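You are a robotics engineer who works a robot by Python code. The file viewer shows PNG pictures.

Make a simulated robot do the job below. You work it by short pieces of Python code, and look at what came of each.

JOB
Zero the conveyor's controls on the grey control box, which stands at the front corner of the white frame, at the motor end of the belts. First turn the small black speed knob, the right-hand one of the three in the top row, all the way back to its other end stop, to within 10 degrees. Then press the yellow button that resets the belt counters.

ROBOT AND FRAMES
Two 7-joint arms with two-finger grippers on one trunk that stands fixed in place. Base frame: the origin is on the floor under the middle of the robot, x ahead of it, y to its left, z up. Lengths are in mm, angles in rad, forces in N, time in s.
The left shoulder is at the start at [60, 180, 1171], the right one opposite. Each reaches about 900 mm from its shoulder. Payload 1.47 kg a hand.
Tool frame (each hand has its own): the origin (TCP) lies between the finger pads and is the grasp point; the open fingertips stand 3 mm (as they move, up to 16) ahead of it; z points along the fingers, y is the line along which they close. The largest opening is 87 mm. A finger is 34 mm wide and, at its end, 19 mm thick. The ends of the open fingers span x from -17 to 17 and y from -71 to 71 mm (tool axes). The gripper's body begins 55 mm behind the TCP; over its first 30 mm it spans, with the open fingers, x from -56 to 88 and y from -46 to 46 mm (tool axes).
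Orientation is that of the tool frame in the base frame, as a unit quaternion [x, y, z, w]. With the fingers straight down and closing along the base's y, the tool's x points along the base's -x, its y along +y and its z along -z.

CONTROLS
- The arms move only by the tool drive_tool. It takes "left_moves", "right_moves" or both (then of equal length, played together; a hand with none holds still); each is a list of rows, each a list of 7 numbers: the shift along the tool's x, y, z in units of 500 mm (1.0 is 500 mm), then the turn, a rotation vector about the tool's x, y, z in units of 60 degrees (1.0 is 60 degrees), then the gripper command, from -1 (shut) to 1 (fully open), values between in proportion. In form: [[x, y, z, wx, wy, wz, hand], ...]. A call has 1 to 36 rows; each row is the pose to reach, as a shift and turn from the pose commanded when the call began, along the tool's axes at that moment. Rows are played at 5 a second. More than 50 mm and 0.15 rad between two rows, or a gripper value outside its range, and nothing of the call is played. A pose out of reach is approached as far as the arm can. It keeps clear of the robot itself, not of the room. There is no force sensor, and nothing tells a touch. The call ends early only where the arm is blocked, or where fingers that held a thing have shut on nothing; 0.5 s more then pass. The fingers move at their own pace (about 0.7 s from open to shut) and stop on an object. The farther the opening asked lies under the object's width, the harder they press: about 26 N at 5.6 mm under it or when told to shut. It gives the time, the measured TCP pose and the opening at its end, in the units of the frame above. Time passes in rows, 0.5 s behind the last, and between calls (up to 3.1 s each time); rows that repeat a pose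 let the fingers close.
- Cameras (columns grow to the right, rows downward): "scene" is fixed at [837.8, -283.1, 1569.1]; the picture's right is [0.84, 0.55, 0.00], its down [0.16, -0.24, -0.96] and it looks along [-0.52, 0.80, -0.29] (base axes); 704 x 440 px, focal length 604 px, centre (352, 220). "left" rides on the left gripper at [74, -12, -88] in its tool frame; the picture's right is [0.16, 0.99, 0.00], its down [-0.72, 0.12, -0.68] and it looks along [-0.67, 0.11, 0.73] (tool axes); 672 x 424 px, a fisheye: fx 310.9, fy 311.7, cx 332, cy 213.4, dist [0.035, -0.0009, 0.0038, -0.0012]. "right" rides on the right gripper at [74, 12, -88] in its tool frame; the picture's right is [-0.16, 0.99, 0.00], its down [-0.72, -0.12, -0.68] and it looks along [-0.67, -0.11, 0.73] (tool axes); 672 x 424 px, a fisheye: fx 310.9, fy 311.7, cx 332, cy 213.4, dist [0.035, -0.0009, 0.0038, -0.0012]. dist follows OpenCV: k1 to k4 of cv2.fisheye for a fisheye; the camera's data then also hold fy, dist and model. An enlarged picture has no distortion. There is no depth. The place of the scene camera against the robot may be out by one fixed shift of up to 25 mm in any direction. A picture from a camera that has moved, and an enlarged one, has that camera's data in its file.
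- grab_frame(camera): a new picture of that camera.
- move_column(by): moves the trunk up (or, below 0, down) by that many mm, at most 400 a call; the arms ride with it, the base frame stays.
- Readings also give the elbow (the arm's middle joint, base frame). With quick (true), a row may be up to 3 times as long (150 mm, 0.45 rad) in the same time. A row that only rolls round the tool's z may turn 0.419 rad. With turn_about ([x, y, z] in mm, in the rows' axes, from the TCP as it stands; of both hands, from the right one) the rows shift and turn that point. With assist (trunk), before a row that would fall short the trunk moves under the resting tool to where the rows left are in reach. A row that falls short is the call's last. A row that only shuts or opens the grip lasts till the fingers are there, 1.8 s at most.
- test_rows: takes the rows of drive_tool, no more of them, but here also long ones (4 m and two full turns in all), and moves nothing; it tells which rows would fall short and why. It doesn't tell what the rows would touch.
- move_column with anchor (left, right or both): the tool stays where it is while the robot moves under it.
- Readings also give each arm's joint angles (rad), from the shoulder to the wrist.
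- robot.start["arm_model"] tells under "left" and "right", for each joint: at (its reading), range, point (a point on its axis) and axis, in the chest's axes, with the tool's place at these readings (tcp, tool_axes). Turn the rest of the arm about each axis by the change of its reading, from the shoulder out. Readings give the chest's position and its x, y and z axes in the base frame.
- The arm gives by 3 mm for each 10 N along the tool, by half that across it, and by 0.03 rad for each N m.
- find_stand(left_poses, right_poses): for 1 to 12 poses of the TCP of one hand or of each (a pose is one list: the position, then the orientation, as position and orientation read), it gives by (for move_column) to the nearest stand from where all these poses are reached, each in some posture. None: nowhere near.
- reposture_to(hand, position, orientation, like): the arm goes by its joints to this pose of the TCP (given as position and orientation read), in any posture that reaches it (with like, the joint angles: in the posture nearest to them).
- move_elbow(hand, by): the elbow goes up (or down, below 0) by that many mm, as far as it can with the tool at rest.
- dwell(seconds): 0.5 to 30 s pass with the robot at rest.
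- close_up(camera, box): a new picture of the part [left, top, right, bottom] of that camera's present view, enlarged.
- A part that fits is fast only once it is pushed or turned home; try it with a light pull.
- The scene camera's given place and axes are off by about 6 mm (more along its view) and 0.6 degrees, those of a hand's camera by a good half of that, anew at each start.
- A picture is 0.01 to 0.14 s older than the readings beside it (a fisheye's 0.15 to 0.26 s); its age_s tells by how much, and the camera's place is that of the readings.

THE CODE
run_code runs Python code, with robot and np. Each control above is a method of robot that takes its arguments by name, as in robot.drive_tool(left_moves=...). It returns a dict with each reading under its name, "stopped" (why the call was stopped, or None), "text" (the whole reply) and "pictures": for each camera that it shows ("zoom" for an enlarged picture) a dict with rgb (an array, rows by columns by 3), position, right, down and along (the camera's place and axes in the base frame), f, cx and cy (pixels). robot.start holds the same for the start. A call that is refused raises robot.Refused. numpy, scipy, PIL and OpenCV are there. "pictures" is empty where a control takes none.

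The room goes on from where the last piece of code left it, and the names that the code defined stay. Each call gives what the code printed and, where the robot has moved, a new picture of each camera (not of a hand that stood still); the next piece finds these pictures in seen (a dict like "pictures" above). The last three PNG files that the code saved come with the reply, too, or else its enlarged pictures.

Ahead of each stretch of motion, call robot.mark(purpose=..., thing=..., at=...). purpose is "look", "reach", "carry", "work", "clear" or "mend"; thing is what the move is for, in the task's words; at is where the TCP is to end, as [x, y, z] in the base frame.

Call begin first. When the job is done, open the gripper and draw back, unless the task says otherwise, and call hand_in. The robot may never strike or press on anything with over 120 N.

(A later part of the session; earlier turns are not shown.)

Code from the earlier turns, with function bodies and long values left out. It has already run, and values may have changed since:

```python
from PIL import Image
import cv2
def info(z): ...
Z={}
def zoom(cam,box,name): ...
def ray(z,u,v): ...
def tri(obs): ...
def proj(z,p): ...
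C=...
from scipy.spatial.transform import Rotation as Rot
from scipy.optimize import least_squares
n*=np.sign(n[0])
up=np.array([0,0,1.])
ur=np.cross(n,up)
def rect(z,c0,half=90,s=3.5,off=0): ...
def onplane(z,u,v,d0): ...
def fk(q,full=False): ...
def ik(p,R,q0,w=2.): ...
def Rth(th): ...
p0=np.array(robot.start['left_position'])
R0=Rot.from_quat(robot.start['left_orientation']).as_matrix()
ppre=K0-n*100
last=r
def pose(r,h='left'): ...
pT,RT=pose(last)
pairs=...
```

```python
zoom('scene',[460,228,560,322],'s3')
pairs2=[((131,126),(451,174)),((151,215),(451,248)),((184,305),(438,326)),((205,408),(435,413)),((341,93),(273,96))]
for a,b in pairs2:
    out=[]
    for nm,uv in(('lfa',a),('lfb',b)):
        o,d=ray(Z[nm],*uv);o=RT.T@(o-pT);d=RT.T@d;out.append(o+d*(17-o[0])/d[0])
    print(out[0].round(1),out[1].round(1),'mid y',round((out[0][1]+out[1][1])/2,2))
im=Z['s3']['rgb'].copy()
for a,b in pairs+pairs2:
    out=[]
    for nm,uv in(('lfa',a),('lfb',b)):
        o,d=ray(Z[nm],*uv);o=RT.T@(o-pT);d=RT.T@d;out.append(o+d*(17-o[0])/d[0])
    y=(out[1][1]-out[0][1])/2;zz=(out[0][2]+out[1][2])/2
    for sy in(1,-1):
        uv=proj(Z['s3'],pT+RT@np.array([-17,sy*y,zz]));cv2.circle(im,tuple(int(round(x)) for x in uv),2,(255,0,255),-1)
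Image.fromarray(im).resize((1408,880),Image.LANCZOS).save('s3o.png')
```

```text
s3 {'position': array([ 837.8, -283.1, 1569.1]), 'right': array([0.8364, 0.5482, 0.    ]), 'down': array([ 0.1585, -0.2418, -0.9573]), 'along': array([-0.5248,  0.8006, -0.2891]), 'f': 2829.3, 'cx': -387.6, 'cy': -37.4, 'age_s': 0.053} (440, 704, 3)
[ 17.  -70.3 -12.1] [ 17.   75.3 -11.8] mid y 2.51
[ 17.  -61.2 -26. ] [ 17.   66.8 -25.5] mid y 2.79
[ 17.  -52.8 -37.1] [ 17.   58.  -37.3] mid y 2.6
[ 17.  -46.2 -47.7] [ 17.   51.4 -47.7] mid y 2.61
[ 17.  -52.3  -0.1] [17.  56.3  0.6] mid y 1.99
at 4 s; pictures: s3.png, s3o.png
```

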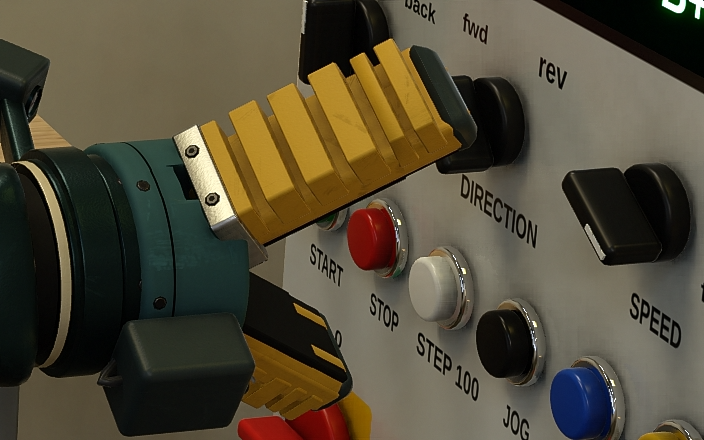

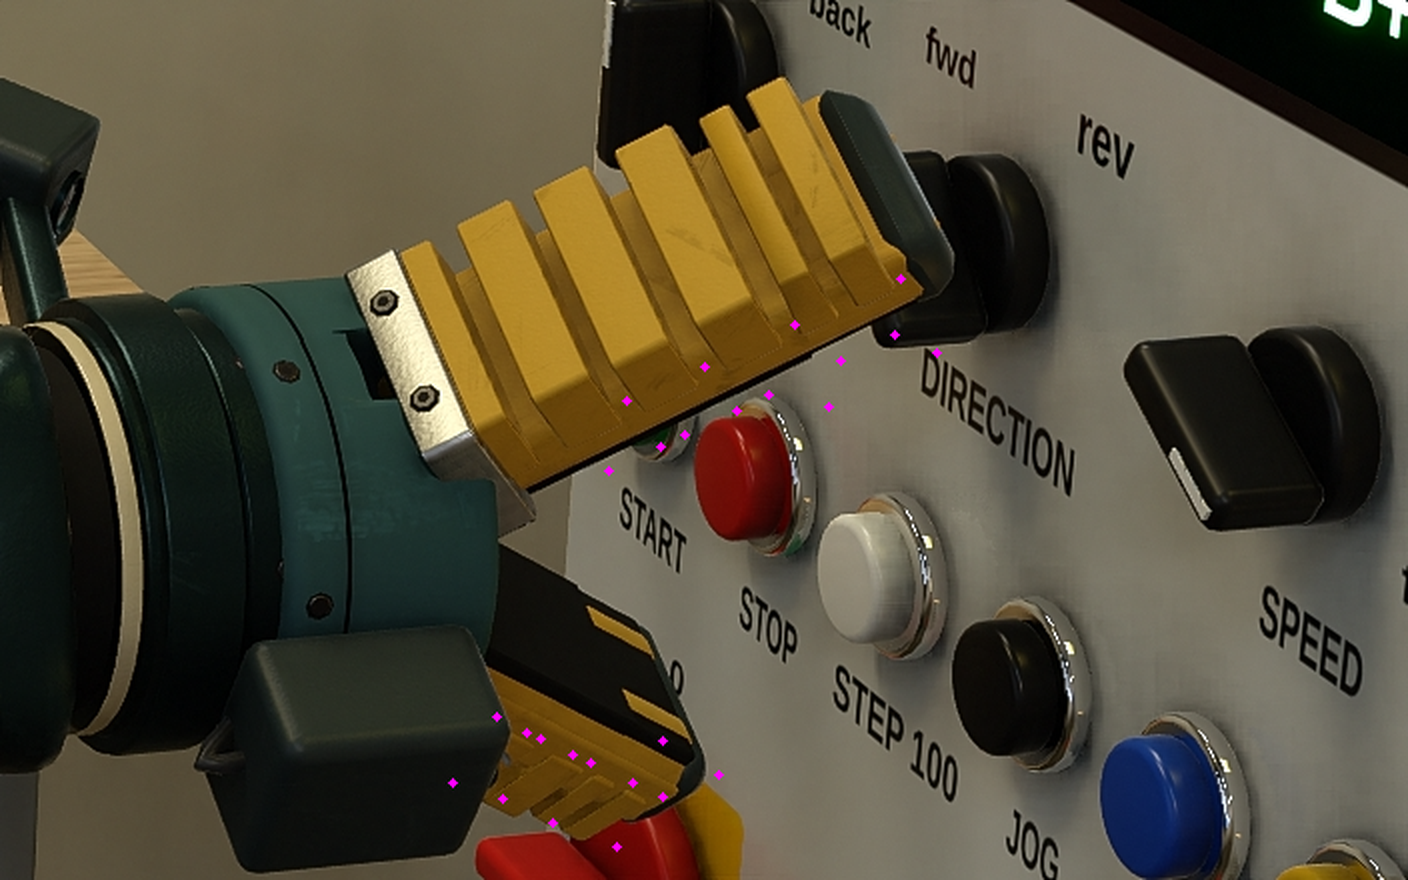

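```python
# sub-pixel matches of flat labels by local homography alignment
def patch(z,c0,half=22,s=6):
    g=cv2.cvtColor(rect(z,c0,half,s),cv2.COLOR_RGB2GRAY).astype(np.float32);return g
labs=['on','off','JOG','COUNT','RESET','SPEED','slow','fast']
C['DIR']=[('l3',490,327),('s3',499,211)];C['rev']=[('l3',646,347),('s3',553,72)];C['STEP']=[('l3',320,330),('s3',431,338)];C['STOP']=[('l3',158,118),('s3',385,313)]
C['fwd']=[('l3',590,131),('s3',475,28)]
labs+=['DIR','rev','STEP','STOP','fwd']
W={'on':8,'off':13,'JOG':11,'COUNT':18,'RESET':17,'SPEED':17,'slow':14,'fast':14,'DIR':30,'rev':12,'STEP':25,'STOP':15,'fwd':13}
C2={};rows=[]
for k in labs:
    C2[k]=[];row=[]
    for nm,u,v in C[k]:
        z=Z[nm];dd={'l':905,'r':905,'s':897}[nm[0]]
        c0=onplane(z,u,v,dd);s=6;g=patch(z,c0,32,s);N=g.shape[0]
        w=int((W[k]+1.5)*s);h=int(7.5*s);sub=g[N//2-h:N//2+h,N//2-w:N//2+w]
        bg=cv2.medianBlur(cv2.dilate(sub,np.ones((15,15))).astype(np.uint8),15).astype(float)+1e-3
        dk=np.clip((1-sub/bg-0.3)/0.2,0,1)
        yy,xx=np.mgrid[:2*h,:2*w];du=((dk*xx).sum()/dk.sum()-w)/s;dv=-((dk*yy).sum()/dk.sum()-h)/s
        uv=proj(z,c0+du*ur+dv*up);C2[k].append((nm,uv[0],uv[1]));print(k,nm,round(du,2),round(dv,2),end=' | ')
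        t=np.zeros((2*h,384));t[:,:2*w]=dk*255;row.append(t)
    print()
    while len(row)<4: row.append(np.zeros_like(row[0]))
    rows.append(np.hstack(row))
Image.fromarray(np.vstack(rows).astype(np.uint8)).save('lab.png')
zoom('scene',[0,125,200,250],'s4');
```

```text
on l1 -0.11 -0.57 | on r1 -0.05 0.19 | on s1 -0.26 0.38 | on l3 -0.41 0.25 | 
off l1 0.56 -0.95 | off r1 0.18 -0.58 | off s1 -0.7 0.25 | off l3 0.54 0.4 | 
JOG l1 0.24 0.03 | JOG r1 0.53 -0.14 | JOG s1 0.31 -0.04 | JOG l3 -0.02 0.76 | 
COUNT l1 0.79 -0.16 | COUNT r1 0.28 -0.3 | COUNT s1 -0.22 0.48 | COUNT l4 0.21 0.4 | 
RESET l1 -0.48 0.41 | RESET r1 -0.35 -0.21 | RESET s1 -1.43 -0.28 | RESET l4 -0.89 -1.13 | 
SPEED r1 0.53 -0.32 | SPEED sB -0.34 0.04 | SPEED l2 0.51 0.26 | 
slow l2 -0.23 -0.06 | slow r1 -3.97 1.28 | 
fast r1 -0.07 -0.27 | fast sB -1.06 -0.1 | 
DIR l3 1.43 0.69 | DIR s3 -3.79 0.72 | 
rev l3 0.22 -0.34 | rev s3 -0.77 -0.5 | 
STEP l3 0.67 -0.34 | STEP s3 5.63 -3.96 | 
STOP l3 0.27 0.15 | STOP s3 -1.11 -0.07 | 
fwd l3 0.16 -0.72 | fwd s3 -0.59 -0.08 | 
s4 {'position': array([ 837.8, -283.1, 1569.1]), 'right': array([0.8364, 0.5482, 0.    ]), 'down': array([ 0.1585, -0.2418, -0.9573]), 'along': array([-0.5248,  0.8006, -0.2891]), 'f': 2127.6, 'cx': 1239.0, 'cy': 334.4, 'age_s': 0.053} (440, 704, 3)
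at 4 s; pictures: lab.png, s4.png
```

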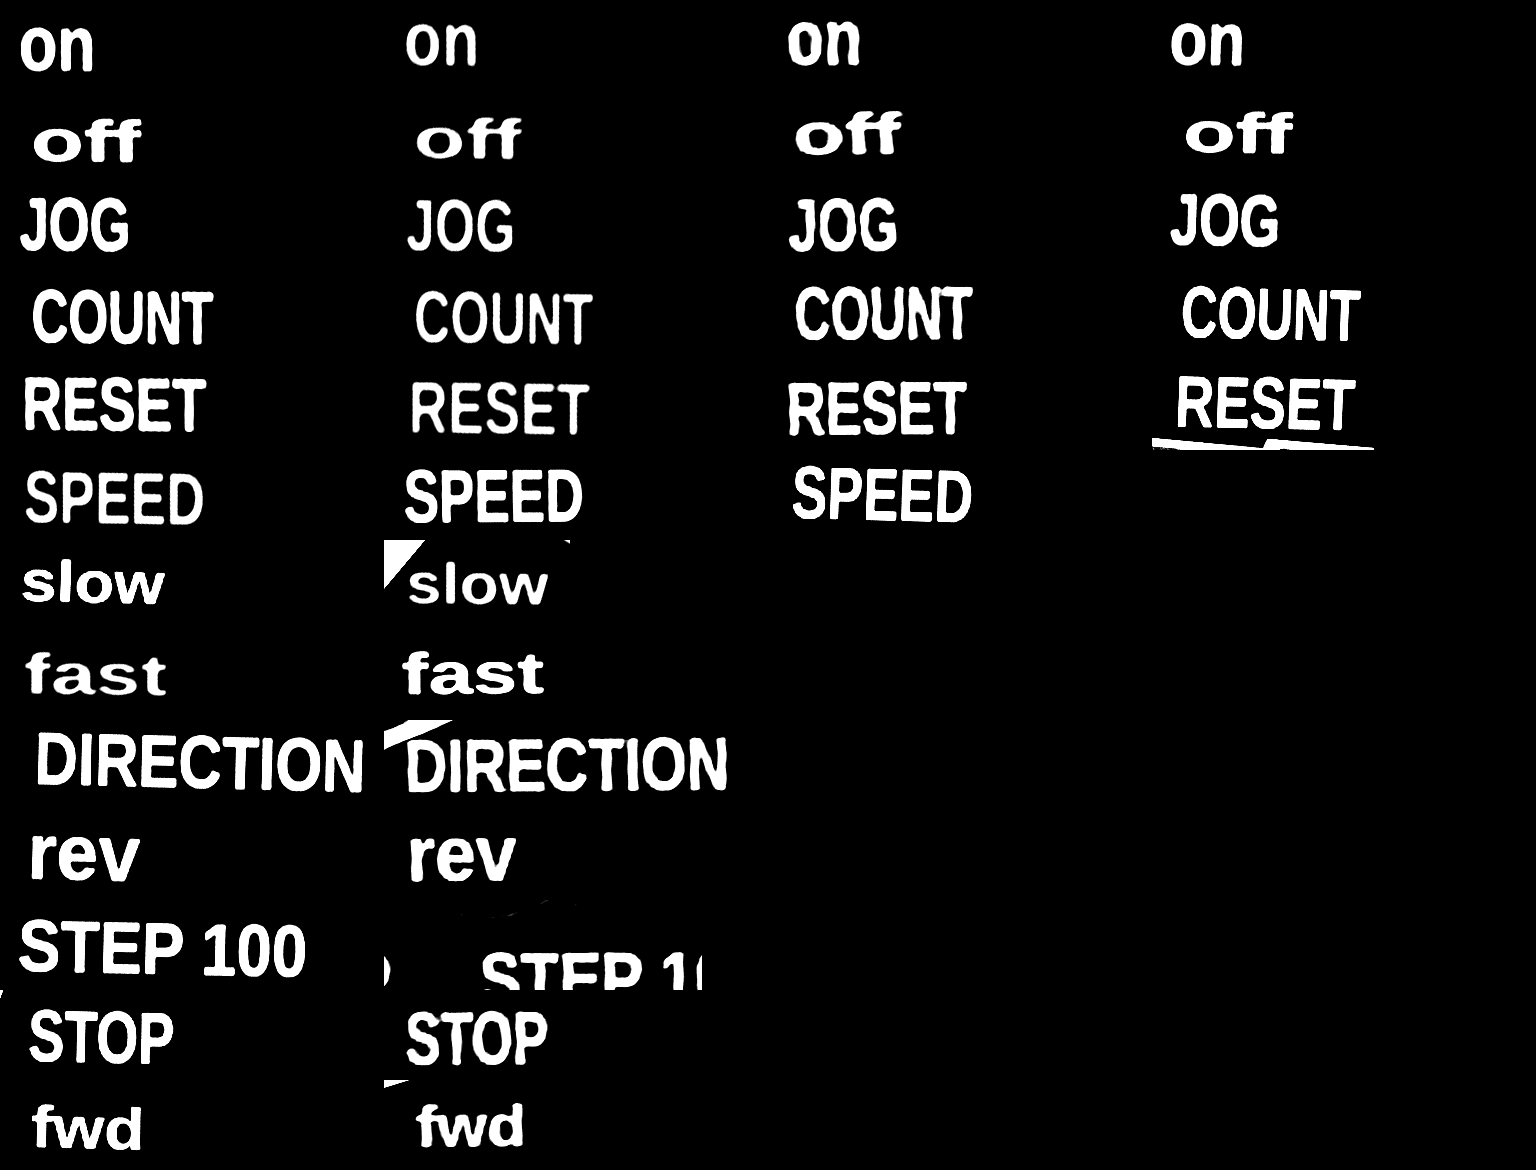

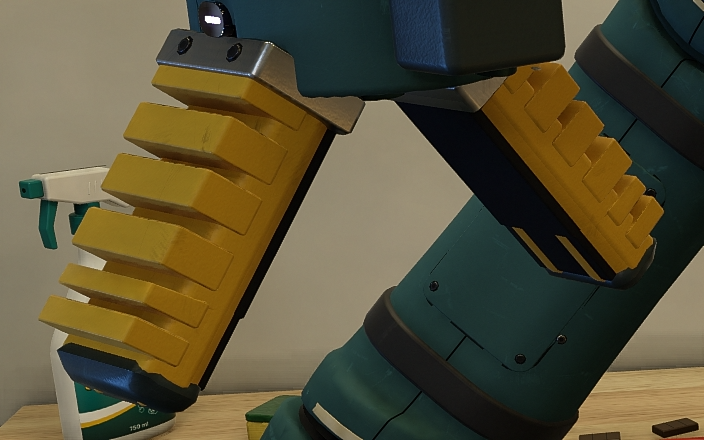

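```python
from scipy import ndimage as ndi
C['STEP'][1]=('s3',451,359)
def refine(k,nm,u,v,dd):
    z=Z[nm]
    for it in range(2):
        c0=onplane(z,u,v,dd);s=6;g=patch(z,c0,34,s);N=g.shape[0]
        w=int((W[k]+2.5)*s);h=int(8*s);sub=g[N//2-h:N//2+h,N//2-w:N//2+w]
        bg=cv2.medianBlur(cv2.dilate(sub,np.ones((15,15))).astype(np.uint8),15).astype(float)+1e-3
        m=(1-sub/bg)>0.4;L,nn=ndi.label(m)
        bad=set(np.r_[L[0],L[-1],L[:,0],L[:,-1]])
        m=np.isin(L,[i for i in range(1,nn+1) if i not in bad and (L==i).sum()>80])
        yy,xx=np.nonzero(m);du=(xx.mean()-w)/s;dv=-(yy.mean()-h)/s
        u,v=proj(z,c0+du*ur+dv*up)
    return (nm,u,v),(xx.max()-xx.min())/s
C2={}
for k in labs:
    C2[k]=[]
    for nm,u,v in C[k]:
        o,wd=refine(k,nm,u,v,{'l':905,'r':905,'s':897}[nm[0]]);C2[k].append(o);print(k,nm,round(wd,1),end='; ')
print()
C2['scrBL']=C['scrBL'];C2['scrTL']=C['scrTL'];C2['scrBR']=C['scrBR']
C3={'yel':C['yel'],'blu':C['blu'],'mark':C['mark'],'m_in':[('l2',359.5,460.5),('sB',259,226),('r1',511,449)],'m_out':[('l2',344,542),('sB',281,273),('r1',451,455)]}
def camR(z): 
    M=np.column_stack([z['right'],z['down'],z['along']]);U,_,V=np.linalg.svd(M);return U@V
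Mt=np.array([74,-12,-88.]);MR=Rot.from_matrix([RT.T@camR(Z['l2']),R0.T@camR(Z['l1'])]).mean().as_matrix()
poses={'A':(p0,R0),'B':(pT,RT)};view={'l0':'A','l1':'A','l2':'B','l3':'B','l4':'B','lfa':'B','lfb':'B'}
pR,RR=pose(robot.start,'right')
F={ # name: init, observations (pic,u,v,sx,sy)
'Di':([20,36,-38],[('lfa',400,337,1,-1),('lfb',272,318,1,1),('s4',272,184,-1,-1)]),
'Dp':([20,31,-45],[('lfa',436,404,1,-1),('lfb',247,371,1,1),('s4',287,153,-1,-1)]),
'Ci':([19,44,-28],[('lfa',353,254,1,-1),('lfb',299,250,1,1),('s4',246,235,-1,-1)]),
'Cp':([19,39,-35],[('lfa',383,311,1,-1),('lfb',278,293,1,1),('s4',262,200,-1,-1)]),
'Bp':([18,47,-24],[('lfa',333,226,1,-1),('lfb',307,224,1,1),('s4',234,254,-1,-1)]),
'Tp':([18,54,-15],[('lfa',299,164,1,-1),('lfb',328,174,1,1),('s4',208,306,-1,-1)]),
'Ap':([17,59,-8],[('lfa',275,122,1,-1),('lfb',341,143,1,1),('s4',189,343,-1,-1)]),
'st':([15,43,-13],[('lfa',405,166,1,-1),('lfb',233,154,1,1),('s4',243,318,-1,-1),('s3',405.5,178.5,-1,1)]),
'Ao':([17,72,-12],[('lfa',131,126,1,-1),('lfb',451,174,1,1),('s4',38,319,1,-1),('s4',113,343,-1,-1),('s3',392.5,39,1,1),('s3',435,120,-1,1)]),
'Bo':([18,64,-26],[('lfa',151,215,1,-1),('lfb',451,248,1,1),('s4',71,242,1,-1),('s4',152,267,-1,-1),('s3',334,62.5,1,1),('s3',376,149,-1,1)]),
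'Co':([19,55,-37],[('lfa',184,305,1,-1),('lfb',438,326,1,1),('s4',100,189,1,-1),('s4',183,210,-1,-1),('s3',293,83,1,1),('s3',334,177.5,-1,1)]),
'Do':([20,49,-47],[('lfa',205,408,1,-1),('lfb',435,413,1,1),('s4',124,137,1,-1),('s4',213,160,-1,-1),('s3',255,100,1,1),('s3',296,199,-1,1)]),
}
def solve(verbose=True):
    names={};x0=[]
    def add(k,v): names[k]=slice(len(x0),len(x0)+len(v));x0.extend(v)
    add('s',[0]*6);add('r',[0]*6);add('m',[0]*6);add('pan',[np.arctan2(n[1],n[0]),905]);add('pR',[0]*6)
    for k in poses:add('p'+k,[0]*6)
    for k,o in C2.items(): p=onplane(Z[o[0][0]],*o[0][1:],905);add(k,[p@ur,p[2]])
    for k,o in C3.items(): add(k,list(tri(o)[0]))
    for k,(i,o) in F.items(): add('F'+k,i)
    rv=lambda v:Rot.from_rotvec(np.array(v)*1e-3).as_matrix()
    def cams(x):
        T={k:(p+x[names['p'+k]][:3],rv(x[names['p'+k]][3:])@R) for k,(p,R) in list(poses.items())+[('R',(pR,RR))]}
        m=x[names['m']];cm={}
        for k in poses: p,R=T[k];cm[k]=(p+R@(Mt+m[:3]),R@rv(m[3:])@MR)
        for k,z in(('s',Z['s1']),('r',Z['r1'])): cm[k]=(z['position']+x[names[k]][:3],rv(x[names[k]][3:])@camR(z))
        return T,cm
    def f(x,det=False):
        T,cm=cams(x);res=[];tags=[]
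        def ob(p,nm,u,v,smm,tag):
            o,R=cm[view.get(nm,nm[0])];z=Z[nm];d=R.T@(p-o)
            e=np.array([(u-z['cx'])/z['f'],(v-z['cy'])/z['f'],1]);e/=np.linalg.norm(e)
            r_=np.cross(d,e);res.extend(r_/smm);tags.append((tag,nm,round(float(np.linalg.norm(r_)),2)))
        a,d=x[names['pan']];nn=np.array([np.cos(a),np.sin(a),0]);uu=np.cross(nn,up)
        for k,o in C2.items():
            a_,b_=x[names[k]];p=d*nn+a_*uu+b_*up
            for nm,u,v in o: ob(p,nm,u,v,0.8 if k[:3]=='scr' else 0.2,k)
        for k,o in C3.items():
            for nm,u,v in o: ob(x[names[k]],nm,u,v,0.6,k)
        for k,(i,o) in F.items():
            for nm,u,v,sx,sy in o:
                p,R=T['R' if nm=='s4' else 'B'];ob(p+R@(x[names['F'+k]]*[sx,sy,1]),nm,u,v,0.3 if nm[0]=='l' else 0.8,k)
        res.extend(x[names['s']]/[13,13,13,8,8,8]);res.extend(x[names['r']]/[2.5,2.5,2.5,5,5,5]);res.extend(x[names['m']]/[2.5,2.5,2.5,5,5,5])
        for k in list(poses)+['R']: res.extend(x[names['p'+k]]/[.4,.4,.4,1.5,1.5,1.5])
        res.append((x[names['scrBL']][1]-x[names['scrBR']][1])/.3);res.append((x[names['scrBL']][0]-x[names['scrTL']][0])/.3)
        for k in('JOG','COUNT','STEP','STOP'):res.append((x[names[k]][1]-x[names['RESET']][1])/.5)
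        return tags if det else np.array(res)
    s=least_squares(f,np.array(x0,float),loss='soft_l1',x_scale='jac');x=s.x
    sd=np.sqrt(np.diag(np.linalg.pinv(s.jac.T@s.jac)))
    if verbose:
        for k,sl in names.items(): print(k,x[sl].round(3 if k=='pan' else 1),sd[sl].round(3 if k=='pan' else 1))
        print('cost',s.cost,[t for t in f(x,True) if t[2]>0.9])
    return {k:x[sl] for k,sl in names.items()},cams(x)
S,(T,cm)=solve()
```

```text
on l1 11.7; on r1 11.3; on s1 11.7; on l3 11.5; off l1 17.8; off r1 17.2; off s1 17.5; off l3 17.7; JOG l1 17.8; JOG r1 17.2; JOG s1 17.8; JOG l3 17.7; COUNT l1 30.0; COUNT r1 29.3; COUNT s1 29.3; COUNT l4 29.7; RESET l1 30.2; RESET r1 29.3; RESET s1 29.7; RESET l4 29.7; SPEED r1 29.3; SPEED sB 29.3; SPEED l2 29.5; slow l2 23.5; slow r1 22.8; fast r1 23.2; fast sB 23.3; DIR l3 54.0; DIR s3 53.2; rev l3 18.0; rev s3 17.5; STEP l3 47.5; code14:13: RuntimeWarning: Mean of empty slice.
  yy,xx=np.nonzero(m);du=(xx.mean()-w)/s;dv=-(yy.mean()-h)/s
numpy/_core/_methods.py:144: RuntimeWarning: invalid value encountered in scalar divide
  ret = ret.dtype.type(ret / rcount)
Traceback (most recent call last):
  File "code14", line 20, in <module>
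    o,wd=refine(k,nm,u,v,{'l':905,'r':905,'s':897}[nm[0]]);C2[k].append(o);print(k,nm,round(wd,1),end='; ')
         ~~~~~~^^^^^^^^^^^^^^^^^^^^^^^^^^^^^^^^^^^^^^^^^^^
  File "code14", line 15, in refine
    return (nm,u,v),(xx.max()-xx.min())/s
                     ~~~~~~^^
ValueError: zero-size array to reduction operation maximum which has no identity
at 4 s; pictures: none, as the robot has not moved
```

```python
C['STEP'][1]=('s3',447,366)
C2={}
for k in labs:
    C2[k]=[]
    for nm,u,v in C[k]:
        try:
            o,wd=refine(k,nm,u,v,{'l':905,'r':905,'s':897}[nm[0]]);C2[k].append(o);print(k,nm,round(wd,1),end='; ')
        except Exception as e: print('FAIL',k,nm)
print()
C2['scrBL']=C['scrBL'];C2['scrTL']=C['scrTL'];C2['scrBR']=C['scrBR']
C3={'yel':C['yel'],'blu':C['blu'],'mark':C['mark'],'m_in':[('l2',359.5,460.5),('sB',259,226),('r1',511,449)],'m_out':[('l2',344,542),('sB',281,273),('r1',451,455)]}
def camR(z): 
    M=np.column_stack([z['right'],z['down'],z['along']]);U,_,V=np.linalg.svd(M);return U@V
Mt=np.array([74,-12,-88.]);MR=Rot.from_matrix([RT.T@camR(Z['l2']),R0.T@camR(Z['l1'])]).mean().as_matrix()
poses={'A':(p0,R0),'B':(pT,RT)};view={'l0':'A','l1':'A','l2':'B','l3':'B','l4':'B','lfa':'B','lfb':'B'}
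pR,RR=pose(robot.start,'right')
F={
'Di':([20,36,-38],[('lfa',400,337,1,-1),('lfb',272,318,1,1),('s4',272,184,-1,-1)]),
'Dp':([20,31,-45],[('lfa',436,404,1,-1),('lfb',247,371,1,1),('s4',287,153,-1,-1)]),
'Ci':([19,44,-28],[('lfa',353,254,1,-1),('lfb',299,250,1,1),('s4',246,235,-1,-1)]),
'Cp':([19,39,-35],[('lfa',383,311,1,-1),('lfb',278,293,1,1),('s4',262,200,-1,-1)]),
'Bp':([18,47,-24],[('lfa',333,226,1,-1),('lfb',307,224,1,1),('s4',234,254,-1,-1)]),
'Tp':([18,54,-15],[('lfa',299,164,1,-1),('lfb',328,174,1,1),('s4',208,306,-1,-1)]),
'Ap':([17,59,-8],[('lfa',275,122,1,-1),('lfb',341,143,1,1),('s4',189,343,-1,-1)]),
'st':([15,43,-13],[('lfa',405,166,1,-1),('lfb',233,154,1,1),('s4',243,318,-1,-1),('s3',405.5,178.5,-1,1)]),
'Ao':([17,72,-12],[('lfa',131,126,1,-1),('lfb',451,174,1,1),('s4',38,319,1,-1),('s4',113,343,-1,-1),('s3',392.5,39,1,1),('s3',435,120,-1,1)]),
'Bo':([18,64,-26],[('lfa',151,215,1,-1),('lfb',451,248,1,1),('s4',71,242,1,-1),('s4',152,267,-1,-1),('s3',334,62.5,1,1),('s3',376,149,-1,1)]),
'Co':([19,55,-37],[('lfa',184,305,1,-1),('lfb',438,326,1,1),('s4',100,189,1,-1),('s4',183,210,-1,-1),('s3',293,83,1,1),('s3',334,177.5,-1,1)]),
'Do':([20,49,-47],[('lfa',205,408,1,-1),('lfb',435,413,1,1),('s4',124,137,1,-1),('s4',213,160,-1,-1),('s3',255,100,1,1),('s3',296,199,-1,1)]),
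}
def solve(verbose=True):
    names={};x0=[]
    def add(k,v): names[k]=slice(len(x0),len(x0)+len(v));x0.extend(v)
    add('s',[0]*6);add('r',[0]*6);add('m',[0]*6);add('pan',[np.arctan2(n[1],n[0]),905]);add('pR',[0]*6)
    for k in poses:add('p'+k,[0]*6)
    for k,o in C2.items(): p=onplane(Z[o[0][0]],*o[0][1:],905);add(k,[p@ur,p[2]])
    for k,o in C3.items(): add(k,list(tri(o)[0]))
    for k,(i,o) in F.items(): add('F'+k,i)
    rv=lambda v:Rot.from_rotvec(np.array(v)*1e-3).as_matrix()
    def cams(x):
        T={k:(p+x[names['p'+k]][:3],rv(x[names['p'+k]][3:])@R) for k,(p,R) in list(poses.items())+[('R',(pR,RR))]}
        m=x[names['m']];cm={}
        for k in poses: p,R=T[k];cm[k]=(p+R@(Mt+m[:3]),R@rv(m[3:])@MR)
        for k,z in(('s',Z['s1']),('r',Z['r1'])): cm[k]=(z['position']+x[names[k]][:3],rv(x[names[k]][3:])@camR(z))
        return T,cm
    def f(x,det=False):
        T,cm=cams(x);res=[];tags=[]
        def ob(p,nm,u,v,smm,tag):
            o,R=cm[view.get(nm,nm[0])];z=Z[nm];d=R.T@(p-o)
            e=np.array([(u-z['cx'])/z['f'],(v-z['cy'])/z['f'],1]);e/=np.sqrt(e@e)
            r_=d-e*(d@e);res.extend(r_/smm)
            if det: tags.append((tag,nm,round(float(np.linalg.norm(r_)),2)))
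        a,d=x[names['pan']];nn=np.array([np.cos(a),np.sin(a),0]);uu=np.cross(nn,up)
        for k,o in C2.items():
            a_,b_=x[names[k]];p=d*nn+a_*uu+b_*up
            for nm,u,v in o: ob(p,nm,u,v,0.8 if k[:3]=='scr' else 0.2,k)
        for k,o in C3.items():
            for nm,u,v in o: ob(x[names[k]],nm,u,v,0.6,k)
        for k,(i,o) in F.items():
            for nm,u,v,sx,sy in o:
                p,R=T['R' if nm=='s4' else 'B'];ob(p+R@(x[names['F'+k]]*[sx,sy,1]),nm,u,v,0.3 if nm[0]=='l' else 0.8,k)
        res.extend(x[names['s']]/[13,13,13,8,8,8]);res.extend(x[names['r']]/[2.5,2.5,2.5,5,5,5]);res.extend(x[names['m']]/[2.5,2.5,2.5,5,5,5])
        for k in list(poses)+['R']: res.extend(x[names['p'+k]]/[.4,.4,.4,1.5,1.5,1.5])
        res.append((x[names['scrBL']][1]-x[names['scrBR']][1])/.3);res.append((x[names['scrBL']][0]-x[names['scrTL']][0])/.3)
        for k in('JOG','COUNT','STEP','STOP'):res.append((x[names[k]][1]-x[names['RESET']][1])/.5)
        return tags if det else np.array(res)
    s=least_squares(f,np.array(x0,float),x_scale='jac',max_nfev=20)
    s=least_squares(f,s.x,loss='soft_l1',x_scale='jac',max_nfev=25);x=s.x
    sd=np.sqrt(np.diag(np.linalg.pinv(s.jac.T@s.jac)))
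    if verbose:
        for k,sl in names.items(): print(k,x[sl].round(4 if k=='pan' else 1),sd[sl].round(4 if k=='pan' else 1))
        print('cost',s.cost,[t for t in f(x,True) if t[2]>0.9])
    return {k:x[sl] for k,sl in names.items()},cams(x)
np.set_printoptions(suppress=True,linewidth=160)
S,(T,cm)=solve()
```

```text
on l1 11.7; on r1 11.3; on s1 11.7; on l3 11.5; off l1 17.8; off r1 17.2; off s1 17.5; off l3 17.7; JOG l1 17.8; JOG r1 17.2; JOG s1 17.8; JOG l3 17.7; COUNT l1 30.0; COUNT r1 29.3; COUNT s1 29.3; COUNT l4 29.7; RESET l1 30.2; RESET r1 29.3; RESET s1 29.7; RESET l4 29.7; SPEED r1 29.3; SPEED sB 29.3; SPEED l2 29.5; slow l2 23.5; slow r1 22.8; fast r1 23.2; fast sB 23.3; DIR l3 54.0; DIR s3 53.2; rev l3 18.0; rev s3 17.5; STEP l3 47.5; STEP s3 46.8; STOP l3 23.8; STOP s3 23.3; fwd l3 18.0; fwd s3 17.7; 
s [  1.6   0.8 -17.1  13.1   8.   -2.4] [2.4 1.2 1.2 1.5 1.4 2.5]
r [-0.4 -0.   2.8 -0.4  0.2  9.9] [2.1 1.7 1.9 2.3 2.5 3. ]
m [-0.1 -3.8 -0.9 -4.5 -7.1 -4.7] [0.6 0.3 0.9 1.7 2.1 1.6]
pan [  0.7871 900.74  ] [0.0026 1.0299]
pR [ 0.1  0.2 -0.  -0.1  0.1 -0.2] [0.4 0.5 0.4 1.5 1.5 1.5]
pA [-0.3 -0.1  0.1 -0.5  0.5  0.3] [0.5 0.4 0.4 1.5 1.5 1.4]
pB [  0.2  -0.1  -0.1 -21.9  -2.6  -0.6] [0.4 0.4 0.4 2.7 2.8 1.6]
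on [ -54.  1071.1] [2.2 0.7]
off [-100.9 1070.9] [2.2 0.7]
JOG [ -44.9 1116.7] [2.2 0.6]
COUNT [   5.4 1116.8] [2.2 0.6]
RESET [  55.3 1116.8] [2.2 0.6]
SPEED [  31.3 1188.4] [2.1 0.6]
slow [  -2.6 1207.6] [2.1 0.6]
fast [  64.9 1207.7] [2.1 0.6]
DIR [ -71.  1188.7] [2.1 0.6]
rev [ -43.6 1248.8] [2.1 0.6]
STEP [ -96.3 1117. ] [2.2 0.7]
STOP [-147.6 1117.2] [2.3 0.7]
fwd [ -97.2 1248.4] [2.2 0.6]
scrBL [-231.   980.6] [2.4 0.9]
scrTL [-230.9 1360.5] [2.4 1. ]
scrBR [ 88.  980.6] [2.4 0.9]
yel [ 667.9  590.6 1148. ] [1.  0.9 0.7]
blu [ 631.8  626.2 1148.3] [1.  1.  0.7]
mark [ 642.7  588.1 1221.4] [1.  1.  0.7]
m_in [ 639.   592.1 1224.7] [1.  1.  0.7]
m_out [ 646.8  584.2 1217.9] [1.  0.9 0.7]
FDi [ 18.2  35.9 -42.4] [0.7 0.6 0.9]
FDp [ 17.6  31.2 -48.6] [0.7 0.5 0.9]
FCi [ 18.   43.3 -32.6] [0.6 0.6 0.9]
FCp [ 17.7  38.4 -39. ] [0.7 0.6 0.9]
FBp [ 17.7  46.5 -28.4] [0.6 0.7 1. ]
FTp [ 17.5  53.6 -18.8] [0.6 0.7 0.9]
FAp [ 17.3  59.  -11.8] [0.6 0.7 1. ]
Fst [ 14.7  44.6 -13.6] [0.5 0.5 0.9]
FAo [ 16.4  73.2 -14.7] [0.4 0.7 0.8]
FBo [ 17.6  63.2 -29.7] [0.4 0.7 0.8]
FCo [ 17.5  55.  -40.7] [0.5 0.7 0.8]
FDo [ 17.8  48.2 -51.2] [0.5 0.7 0.8]
cost 52.03234178246808 [('scrBL', 'r0', 0.91), ('scrTL', 'l0', 1.22), ('scrTL', 'sA', 1.28), ('yel', 'l1', 0.92), ('yel', 'r1', 1.24), ('Ao', 's4', 1.3), ('Bo', 's4', 1.36), ('Co', 's4', 1.22), ('Co', 's3', 2.13), ('Do', 's4', 0.91), ('Do', 's4', 1.24), ('Do', 's3', 3.12)]
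at 4 s; pictures: none, as the robot has not moved
```

```python
print(Rot.from_matrix(Rth(300)).as_quat(),last['left_orientation'],ppre,pT)
print('read-cmd',Rot.from_matrix(RT@Rth(300).T).as_rotvec()*1e3)
pf,Rf=fk(np.array(last['left_joint angles']));print('fk-cmd',pf-ppre,Rot.from_matrix(Rf@Rth(300).T).as_rotvec()*1e3)
print(Rot.from_matrix((RT.T@camR(Z['l2']))@(R0.T@camR(Z['l1'])).T).as_rotvec()*1e3)
g=robot.grab_frame(camera='left');print(g['text']);print(info(g['pictures']['left']))
a=cv2.cvtColor(g['pictures']['left']['rgb'],cv2.COLOR_RGB2GRAY).astype(np.float32);b=cv2.cvtColor(Z['lf2']['rgb'],cv2.COLOR_RGB2GRAY).astype(np.float32)
print(cv2.phaseCorrelate(a[:150,150:520],b[:150,150:520]))
zoom('left',[380,0,640,260],'l5');
```

```text
[0.42744238 0.56328768 0.70154263 0.08853212] [0.43, 0.562, 0.701, 0.089] [ 589.33975622  543.41502099 1226.35121102] [ 589.2  542.9 1227.1]
read-cmd [ 1.24825062  3.29723701 -4.734569  ]
fk-cmd [-0.09195227 -0.90531526 -0.75507497] [ 1.61687718  1.82010206 -4.33271982]
[-4.25616963  4.08531226  0.01035497]
taken
{'position': array([ 478.8,  530.7, 1253.1]), 'right': array([ 0.2563, -0.2532,  0.9329]), 'down': array([ 0.0107, -0.9643, -0.2647]), 'along': array([ 0.9665,  0.0779, -0.2445]), 'f': 310.9, 'cx': 332.0, 'cy': 213.4, 'fy': 311.7, 'dist': array([ 0.035 , -0.0009,  0.0038, -0.0012]), 'model': 'fisheye', 'age_s': 0.23}
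((0.5042225713428934, -0.0008895661648153919), 1.0003666304524739)
l5 {'position': array([ 478.8,  530.7, 1253.1]), 'right': array([ 0.2563, -0.2532,  0.9329]), 'down': array([ 0.0107, -0.9643, -0.2647]), 'along': array([ 0.9665,  0.0779, -0.2445]), 'f': 284.5, 'cx': 61.7, 'cy': 610.0, 'age_s': 0.23} (672, 672, 3)
at 4 s; pictures: l5.png
```

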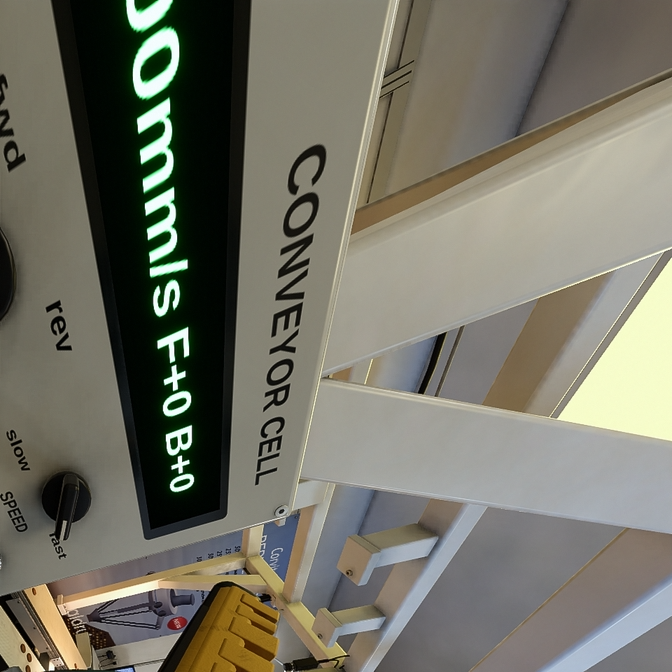

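```python
def fixed(nm):
    o,R=cm[view.get(nm,nm[0])];return dict(Z[nm],position=o,right=R[:,0],down=R[:,1],along=R[:,2])
n_old,ur_old=n.copy(),ur.copy()
a,dP=S['pan'];n=np.array([np.cos(a),np.sin(a),0]);ur=np.cross(n,up)
for k in('yel','blu','mark','m_in','m_out'): print(k,'u',(S[k]@ur).round(1),'v',S[k][2].round(1),'h',(dP-S[k]@n).round(1))
Kc=dP*n+31.1*ur+1227.5*up
tiles=[]
for nm in('l2','sB'):
    row=[]
    for h in(0,8,30):
        im=rect(fixed(nm),Kc,25,9,off=h);im=(255*(im/255.)**0.55).astype(np.uint8)
        cv2.circle(im,(225,225),135,(255,0,255),1);cv2.drawMarker(im,(225,225),(0,255,0),cv2.MARKER_CROSS,14,1)
        if h==30:
            t=np.radians(120);e=np.array([np.sin(t),-np.cos(t)]);f_=np.array([-e[1],e[0]])
            cv2.polylines(im,[np.array([225+9*(a_*17*e+b_*4*f_) for a_,b_ in((1,1),(1,-1),(-1,-1),(-1,1))]).round().astype(np.int32)],True,(0,255,255),1)
        row.append(im)
    tiles.append(np.hstack(row))
Image.fromarray(np.vstack(tiles)).save('knob.png')
pB,RB=T['B'];print('knob base in tool',RB.T@(Kc-pB),'n in tool',RB.T@n)
```

```text
yel u 56.2 v 1148.0 h 10.9
blu u 5.5 v 1148.3 h 11.2
mark u 40.0 v 1221.4 h 30.5
m_in u 34.6 v 1224.7 h 30.3
m_out u 45.7 v 1217.9 h 30.4
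knob base in tool [  3.41813593   0.3951135  100.23252003] n in tool [0.00426134 0.01494409 0.99987925]
at 4 s; pictures: knob.png
```

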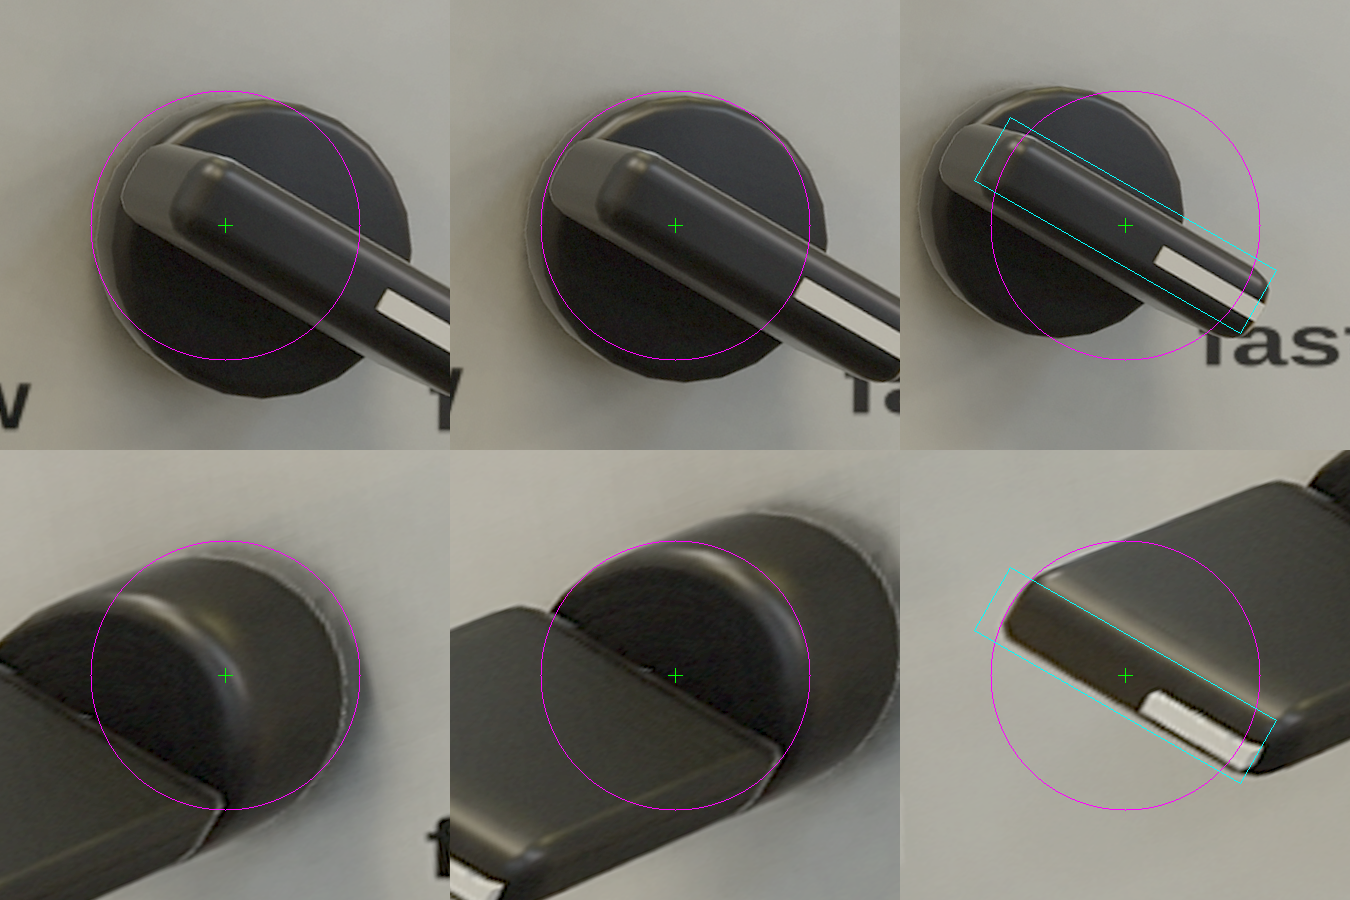

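```python
Kc=dP*n+31.3*ur+1226.2*up
dp=RB.T@(Kc-30*n-pB);dr=Rot.from_matrix(RB.T@Rth(300)).as_rotvec();print(dp,dr)
g_of=lambda w:2*w/87-1
def ease(N): 
    t=np.arange(1,N+1)/N;return t*t*(3-2*t)
def row(p,r,g): return [float(x) for x in np.r_[np.array(p)/500,np.array(r)/(np.pi/3),g]]
rows=[row(s*dp,s*dr,1+(g_of(32)-1)*min(1,(i+1)/4)) for i,s in enumerate(ease(7))]
robot.mark(purpose='reach',thing='small black speed knob',at=[float(x) for x in Kc-29*n])
last=robot.drive_tool(left_moves=rows);print(last['text'])
zoom('left',[255,100,415,270],'l6');zoom('scene',[510,230,610,320],'s5');
```

```text
[ 2.48163287 -1.09037161 70.25509025] [-0.0149145   0.00436649  0.01405766]
time: 5.9
left_position: [638.3, 595.2, 1227.7]
left_orientation: [0.428, 0.558, 0.706, 0.087]
left_grip_width: 33.4
left_joint angles: [0.302, 0.506, -0.272, 1.672, 0.325, -0.853, -2.499]
left_elbow: [258.6, 350.2, 1427.9]
right_position: [392.8, 21.3, 1413.0]
right_orientation: [0.0, 1.0, 0.0, -0.001]
right_grip_width: 86.7
right_joint angles: [-0.452, 0.3, 0.452, 1.408, -0.347, 1.737, 0.894]
right_elbow: [179.5, -224.7, 1513.6]
left joints allow a turn about the tool's z of: [3.316, -6.283]
trunk travel left (down, up): [-170.0, 60.0]
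chest position: [29.8, -0.4, 1170.9]
chest axes: [[1.0, 0.0, -0.0001], [0.0, 1.0, 0.0], [0.0001, 0.0, 1.0]]
l6 {'position': array([ 525.8,  582. , 1252.4]), 'right': array([ 0.2522, -0.2647,  0.9307]), 'down': array([ 0.011 , -0.961 , -0.2763]), 'along': array([ 0.9677,  0.0799, -0.2394]), 'f': 1169.6, 'cx': 323.6, 'cy': 452.9, 'age_s': 0.238} (672, 672, 3)
s5 {'position': array([ 837.8, -283.1, 1569.1]), 'right': array([0.8364, 0.5482, 0.    ]), 'down': array([ 0.1585, -0.2418, -0.9573]), 'along': array([-0.5248,  0.8006, -0.2891]), 'f': 2955.1, 'cx': -664.9, 'cy': -48.9, 'age_s': 0.028} (440, 704, 3)
at 6 s; pictures: scene, left, l6.png, s5.png
```

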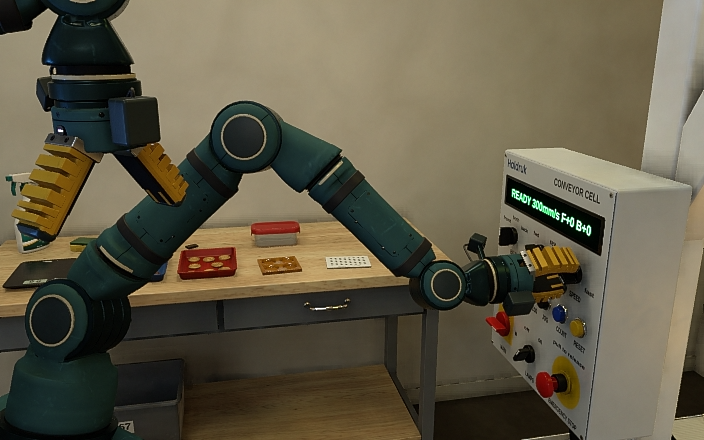

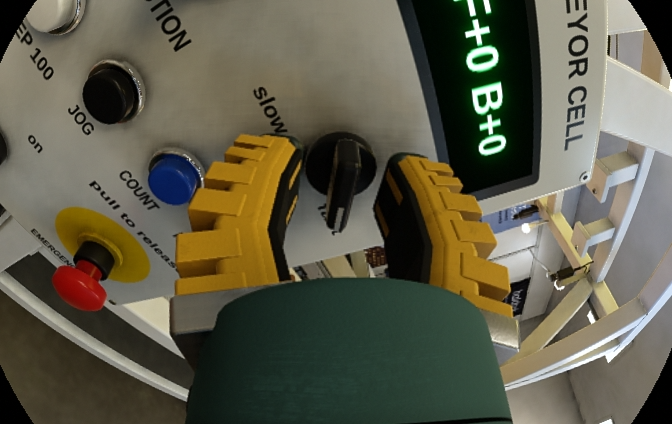

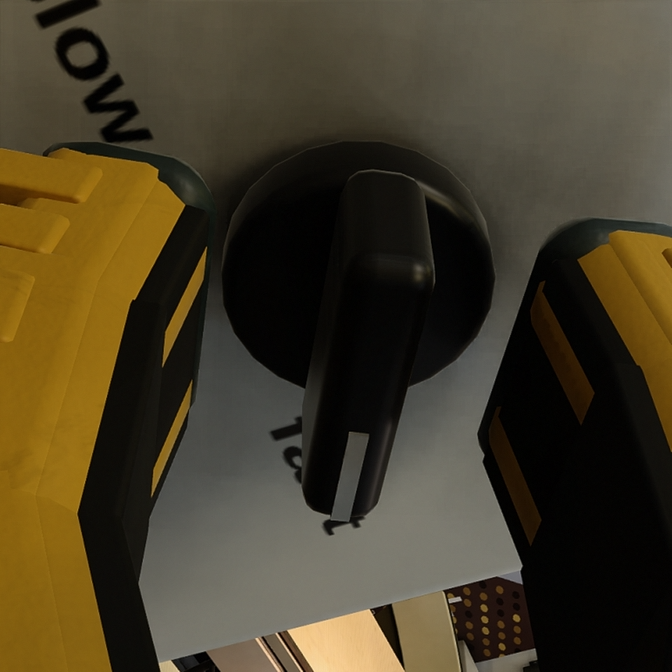

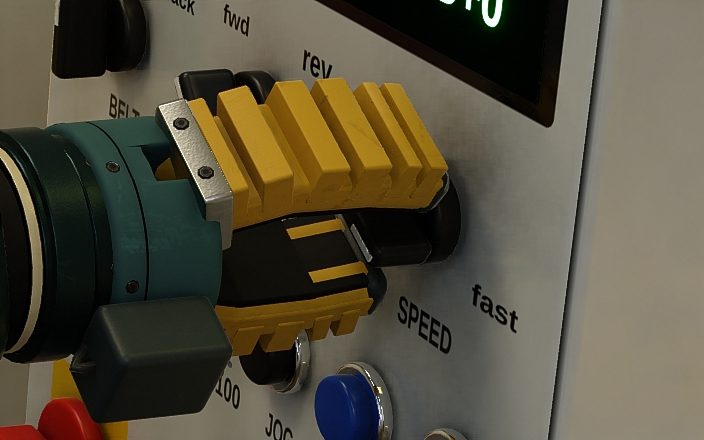

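```python
zoom('left',[10,20,230,240],'l7')
poses['C']=pose(last);view['l6']='C';view['l7']='C'
pC,RC=poses['C'];corr=Rot.from_rotvec(S['pB'][3:]*1e-3).as_matrix()
Mt_f=Mt+S['m'][:3];MR_f=Rot.from_rotvec(S['m'][3:]*1e-3).as_matrix()@MR
cm['C']=(pC+corr@RC@Mt_f,corr@RC@MR_f)
for k in('on','JOG','COUNT'):
    p=dP*n+S[k][0]*ur+S[k][1]*up;u,v=proj(fixed('l7'),p)
    o,wd=refine(k,'l7',u,v,903);print(k,(round(u),round(v)),o,wd);C2[k].append(o)
C3['m_in']+=[('l6',359,433)];C3['m_out']+=[('l6',341,520)]
for k in('m_in','m_out'):print(k,proj(fixed('l6'),S[k]))
# pad strips: symmetric points give the tool's axis in the hand camera
G={'to':[(543,282,1,1),(490,438,-1,1),(206,247,1,-1),(188,410,-1,-1)],
'ti':[(532,318,1,1),(498,407,-1,1),(203,284,1,-1),(192,379,-1,-1)],
'po':[(594,393,1,1),(532,547,-1,1),(166,333,1,-1),(151,497,-1,-1)],
'pi':[(584,425,1,1),(541,520,-1,1),(163,367,1,-1),(154,470,-1,-1)]}
zt=dict(Z['l6'],position=Mt_f,right=MR_f[:,0],down=MR_f[:,1],along=MR_f[:,2])
for k,o in G.items():
    s=least_squares(lambda p:np.concatenate([proj(zt,p*[sx,sy,1])-(u,v) for u,v,sx,sy in o]),[8,17,0.]);print(k,s.x.round(1),s.fun.round(1))
Gs={'to':[(338,219,1,-1),(367,272,-1,-1)],'ti':[(343,229,1,-1),(362,262,-1,-1)],'po':[(286,229,1,-1),(313,283,-1,-1)],'pi':[(291,239,1,-1),(308,273,-1,-1)]}
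Z['l6f']=fixed('l6');Z['s5f']=fixed('s5')
for k in G:
    for a_,b_ in zip(G[k][2:],Gs[k]):
        p,e=tri([('l6f',*a_[:2]),('s5f',*b_[:2])]);print(k,a_[2],'in knob frame',(Rth(300).T@(p-Kc)).round(1),e)
print('knob top in tool',(corr@RC).T@(Kc-30*n-pC))
```

```text
l7 {'position': array([ 525.8,  582. , 1252.4]), 'right': array([ 0.2522, -0.2647,  0.9307]), 'down': array([ 0.011 , -0.961 , -0.2763]), 'along': array([ 0.9677,  0.0799, -0.2394]), 'f': 295.6, 'cx': 633.8, 'cy': 633.8, 'age_s': 0.238} (672, 672, 3)
on (206, 522) ('l7', np.float64(230.84743635920114), np.float64(539.1293843709115)) 11.333333333333334
JOG (306, 504) ('l7', np.float64(324.9578778400194), np.float64(519.2748621062761)) 17.333333333333332
COUNT (413, 602) ('l7', np.float64(425.35887112271195), np.float64(609.961690925009)) 29.0
m_in [338.23780163 431.75803694]
m_out [314.24858932 520.22143883]
to [10.6 16.8  7.2] [-1.7  5.8 -3.3  4.2 -0.9 -5.3 -1.2 -4.2]
ti [ 6.2 16.7  7.2] [-3.8  4.7 -1.4  5.4 -1.4 -4.9 -1.1 -4.6]
po [10.4 19.4 -7.9] [-2.3 -2.4 -4.4 -3.8 -4.   2.7 -3.4  3.7]
pi [ 6.5 19.4 -7.9] [-5.2 -3.1 -2.4 -2.3 -4.2  2.6 -4.3  3.2]
to 1 in knob frame [ 11.  -15.  -22.8] [0.2, 0.2]
to -1 in knob frame [-10.  -14.8 -22.5] [0.1, 0.1]
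ti 1 in knob frame [  6.9 -14.8 -23. ] [0.2, 0.2]
ti -1 in knob frame [ -6.  -14.9 -22.3] [0.0, 0.0]
po 1 in knob frame [ 11.8 -17.9 -38.8] [0.6, 0.6]
po -1 in knob frame [ -9.  -18.  -38.4] [1.0, 1.0]
pi 1 in knob frame [  8.  -17.9 -38.7] [0.7, 0.7]
pi -1 in knob frame [ -5.1 -18.  -38.4] [1.0, 1.0]
knob top in tool [-0.18786817 -1.62059755 -1.41698086]
at 6 s; pictures: l7.png
```

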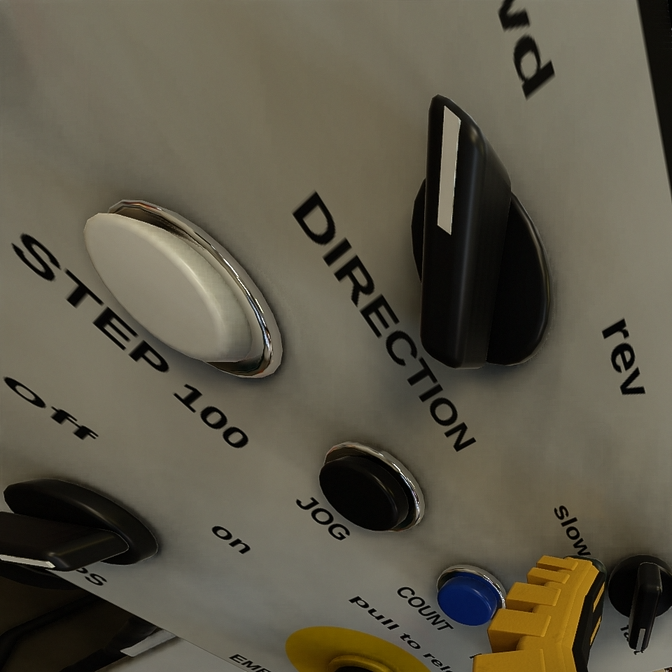

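```python
for k,u,v in(('off',51,409),('STEP',146,353),('DIR',395,334),('rev',626,360)):
    try:
        o,wd=refine(k,'l7',u,v,903);print(k,o,wd);C2[k].append(o)
    except Exception as e: print('fail',k)
def pnp(key,init):
    obs=[]
    for k,o in C2.items():
        for nm,u,v in o:
            if view.get(nm)==key: obs.append((k,dP*n+S[k][0]*ur+S[k][1]*up,nm,u,v))
    for k,o in C3.items():
        for nm,u,v in o:
            if view.get(nm)==key: obs.append((k,S[k],nm,u,v))
    def f(x):
        o=init[0]+x[:3];R=Rot.from_rotvec(x[3:]*1e-3).as_matrix()@init[1];res=[]
        for k,p,nm,u,v in obs:
            z=Z[nm];d=R.T@(p-o);e=np.array([(u-z['cx'])/z['f'],(v-z['cy'])/z['f'],1]);e/=np.sqrt(e@e);res.extend(d-e*(d@e))
        return np.array(res)
    s=least_squares(f,np.zeros(6),loss='soft_l1',f_scale=.2)
    print(key,s.x.round(1),[(o[0],round(float(e),2)) for o,e in zip(obs,np.linalg.norm(s.fun.reshape(-1,3),axis=1))])
    return init[0]+s.x[:3],Rot.from_rotvec(s.x[3:]*1e-3).as_matrix()@init[1]
pnp('B',(Z['l2']['position'],camR(Z['l2'])))
cm['C']=pnp('C',(Z['l6']['position'],camR(Z['l6'])))
Z['l6f']=fixed('l6');RK=Rth(300)
def f(x):
    p=Kc+RK@x[:3];R=RK@Rot.from_rotvec(x[3:6]*1e-3).as_matrix();res=[]
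    g={'to':[x[6],x[8],7.2],'ti':[x[7],x[8],7.2],'po':[x[6],x[9],x[10]],'pi':[x[7],x[9],x[10]]}
    for k in G:
        for u,v,sx,sy in G[k]: res.extend(proj(Z['l6f'],p+R@(np.array(g[k])*[sx,sy,1]))-(u,v))
        for u,v,sx,sy in Gs[k]: res.extend(proj(Z['s5f'],p+R@(np.array(g[k])*[sx,sy,1]))-(u,v))
    return np.array(res)
s=least_squares(f,[0,0,-30,0,0,0,10.5,6.3,16.7,19.4,-8]);print('tool in knob frame',s.x.round(1),np.abs(s.fun).max().round(1))
Rt=cm['C'][1]@MR_f.T;pt=cm['C'][0]-Rt@Mt_f;print('by mount',(RK.T@(pt-Kc)).round(1),(Rot.from_matrix(RK.T@Rt).as_rotvec()*1e3).round(1))
```

```text
off ('l7', np.float64(54.56282731383692), np.float64(412.06589244122273)) 17.5
STEP ('l7', np.float64(150.38355631173158), np.float64(359.8952549853643)) 46.5
DIR ('l7', np.float64(399.4632645143556), np.float64(345.3529278109607)) 52.333333333333336
rev ('l7', np.float64(624.3166643407125), np.float64(361.02012350729206)) 17.333333333333332
B [ -3.4   0.7  -2.  -29.8  -3.1 -12.9] [('on', 0.11), ('off', 0.11), ('JOG', 0.03), ('COUNT', 0.07), ('RESET', 0.08), ('SPEED', 0.08), ('slow', 0.05), ('DIR', 0.04), ('rev', 0.11), ('STEP', 0.01), ('STOP', 0.09), ('fwd', 0.07), ('scrBR', 0.04), ('yel', 0.16), ('blu', 0.24), ('mark', 0.02), ('m_in', 0.19), ('m_out', 0.24)]
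C [-5.9 -0.7 -2.4  2.6  2.5  0.5] [('on', 0.08), ('off', 0.03), ('JOG', 0.03), ('COUNT', 0.04), ('DIR', 0.07), ('rev', 0.06), ('STEP', 0.09), ('m_in', 0.13), ('m_out', 0.26)]
tool in knob frame [  1.2  -0.4 -29.2  -5.1  -7.9  15.2  10.5   6.4  17.2  19.8  -8.8] 6.8
by mount [  2.9  -1.1 -31.9] [-4.6 17.7 17. ]
at 6 s; pictures: none, as the robot has not moved
```

```python
robot.mark(purpose='reach',thing='small black speed knob',at=[float(x) for x in Kc-29*n])
last=robot.drive_tool(left_moves=[row([-1.3,0.4,0],[0.004,0,-0.012],g_of(18)),row([-1.3,0.4,0],[0.004,0,-0.012],-1)]);print(last['text'])
steps=np.array([6,13,19,22,22,22,22,22,22,21,18,13,9,6,3.5]);ang=np.cumsum(steps);print(ang)
turn=[row([0,0,0],[0,0,-np.radians(a_)],-1) for a_ in ang]
print(robot.test_rows(left_moves=turn)['text'])
zoom('left',[255,100,415,270],'l8');zoom('scene',[500,175,620,320],'s6');
```

```text
time: 6.8
left_position: [637.1, 593.2, 1225.9]
left_orientation: [0.426, 0.559, 0.706, 0.091]
left_grip_width: 2.5
left_joint angles: [0.3, 0.504, -0.271, 1.677, 0.326, -0.859, -2.492]
left_elbow: [256.0, 352.2, 1430.0]
right_position: [392.3, 20.8, 1413.1]
right_orientation: [0.0, 1.0, 0.0, -0.001]
right_grip_width: 86.7
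right_joint angles: [-0.452, 0.3, 0.452, 1.408, -0.347, 1.737, 0.894]
right_elbow: [179.5, -224.7, 1513.6]
left joints allow a turn about the tool's z of: [3.316, -6.283]
trunk travel left (down, up): [-170.0, 60.0]
chest position: [29.4, -0.8, 1171.0]
chest axes: [[1.0, 0.0, 0.0003], [0.0, 1.0, 0.0004], [-0.0003, -0.0004, 1.0]]
[  6.   19.   38.   60.   82.  104.  126.  148.  170.  191.  209.  222.  231.  237.  240.5]
every row is in reach
l8 {'position': array([ 524.8,  579.2, 1252.4]), 'right': array([ 0.2472, -0.259 ,  0.9337]), 'down': array([ 0.0119, -0.9627, -0.2702]), 'along': array([ 0.9689,  0.078 , -0.2348]), 'f': 1169.6, 'cx': 323.6, 'cy': 452.9, 'age_s': 0.239} (672, 672, 3)
s6 {'position': array([ 837.8, -283.1, 1569.1]), 'right': array([0.8364, 0.5482, 0.    ]), 'down': array([ 0.1585, -0.2418, -0.9573]), 'along': array([-0.5248,  0.8006, -0.2891]), 'f': 1834.2, 'cx': -279.2, 'cy': 136.6, 'age_s': 0.029} (440, 704, 3)
at 7 s; pictures: scene, left, l8.png, s6.png
```

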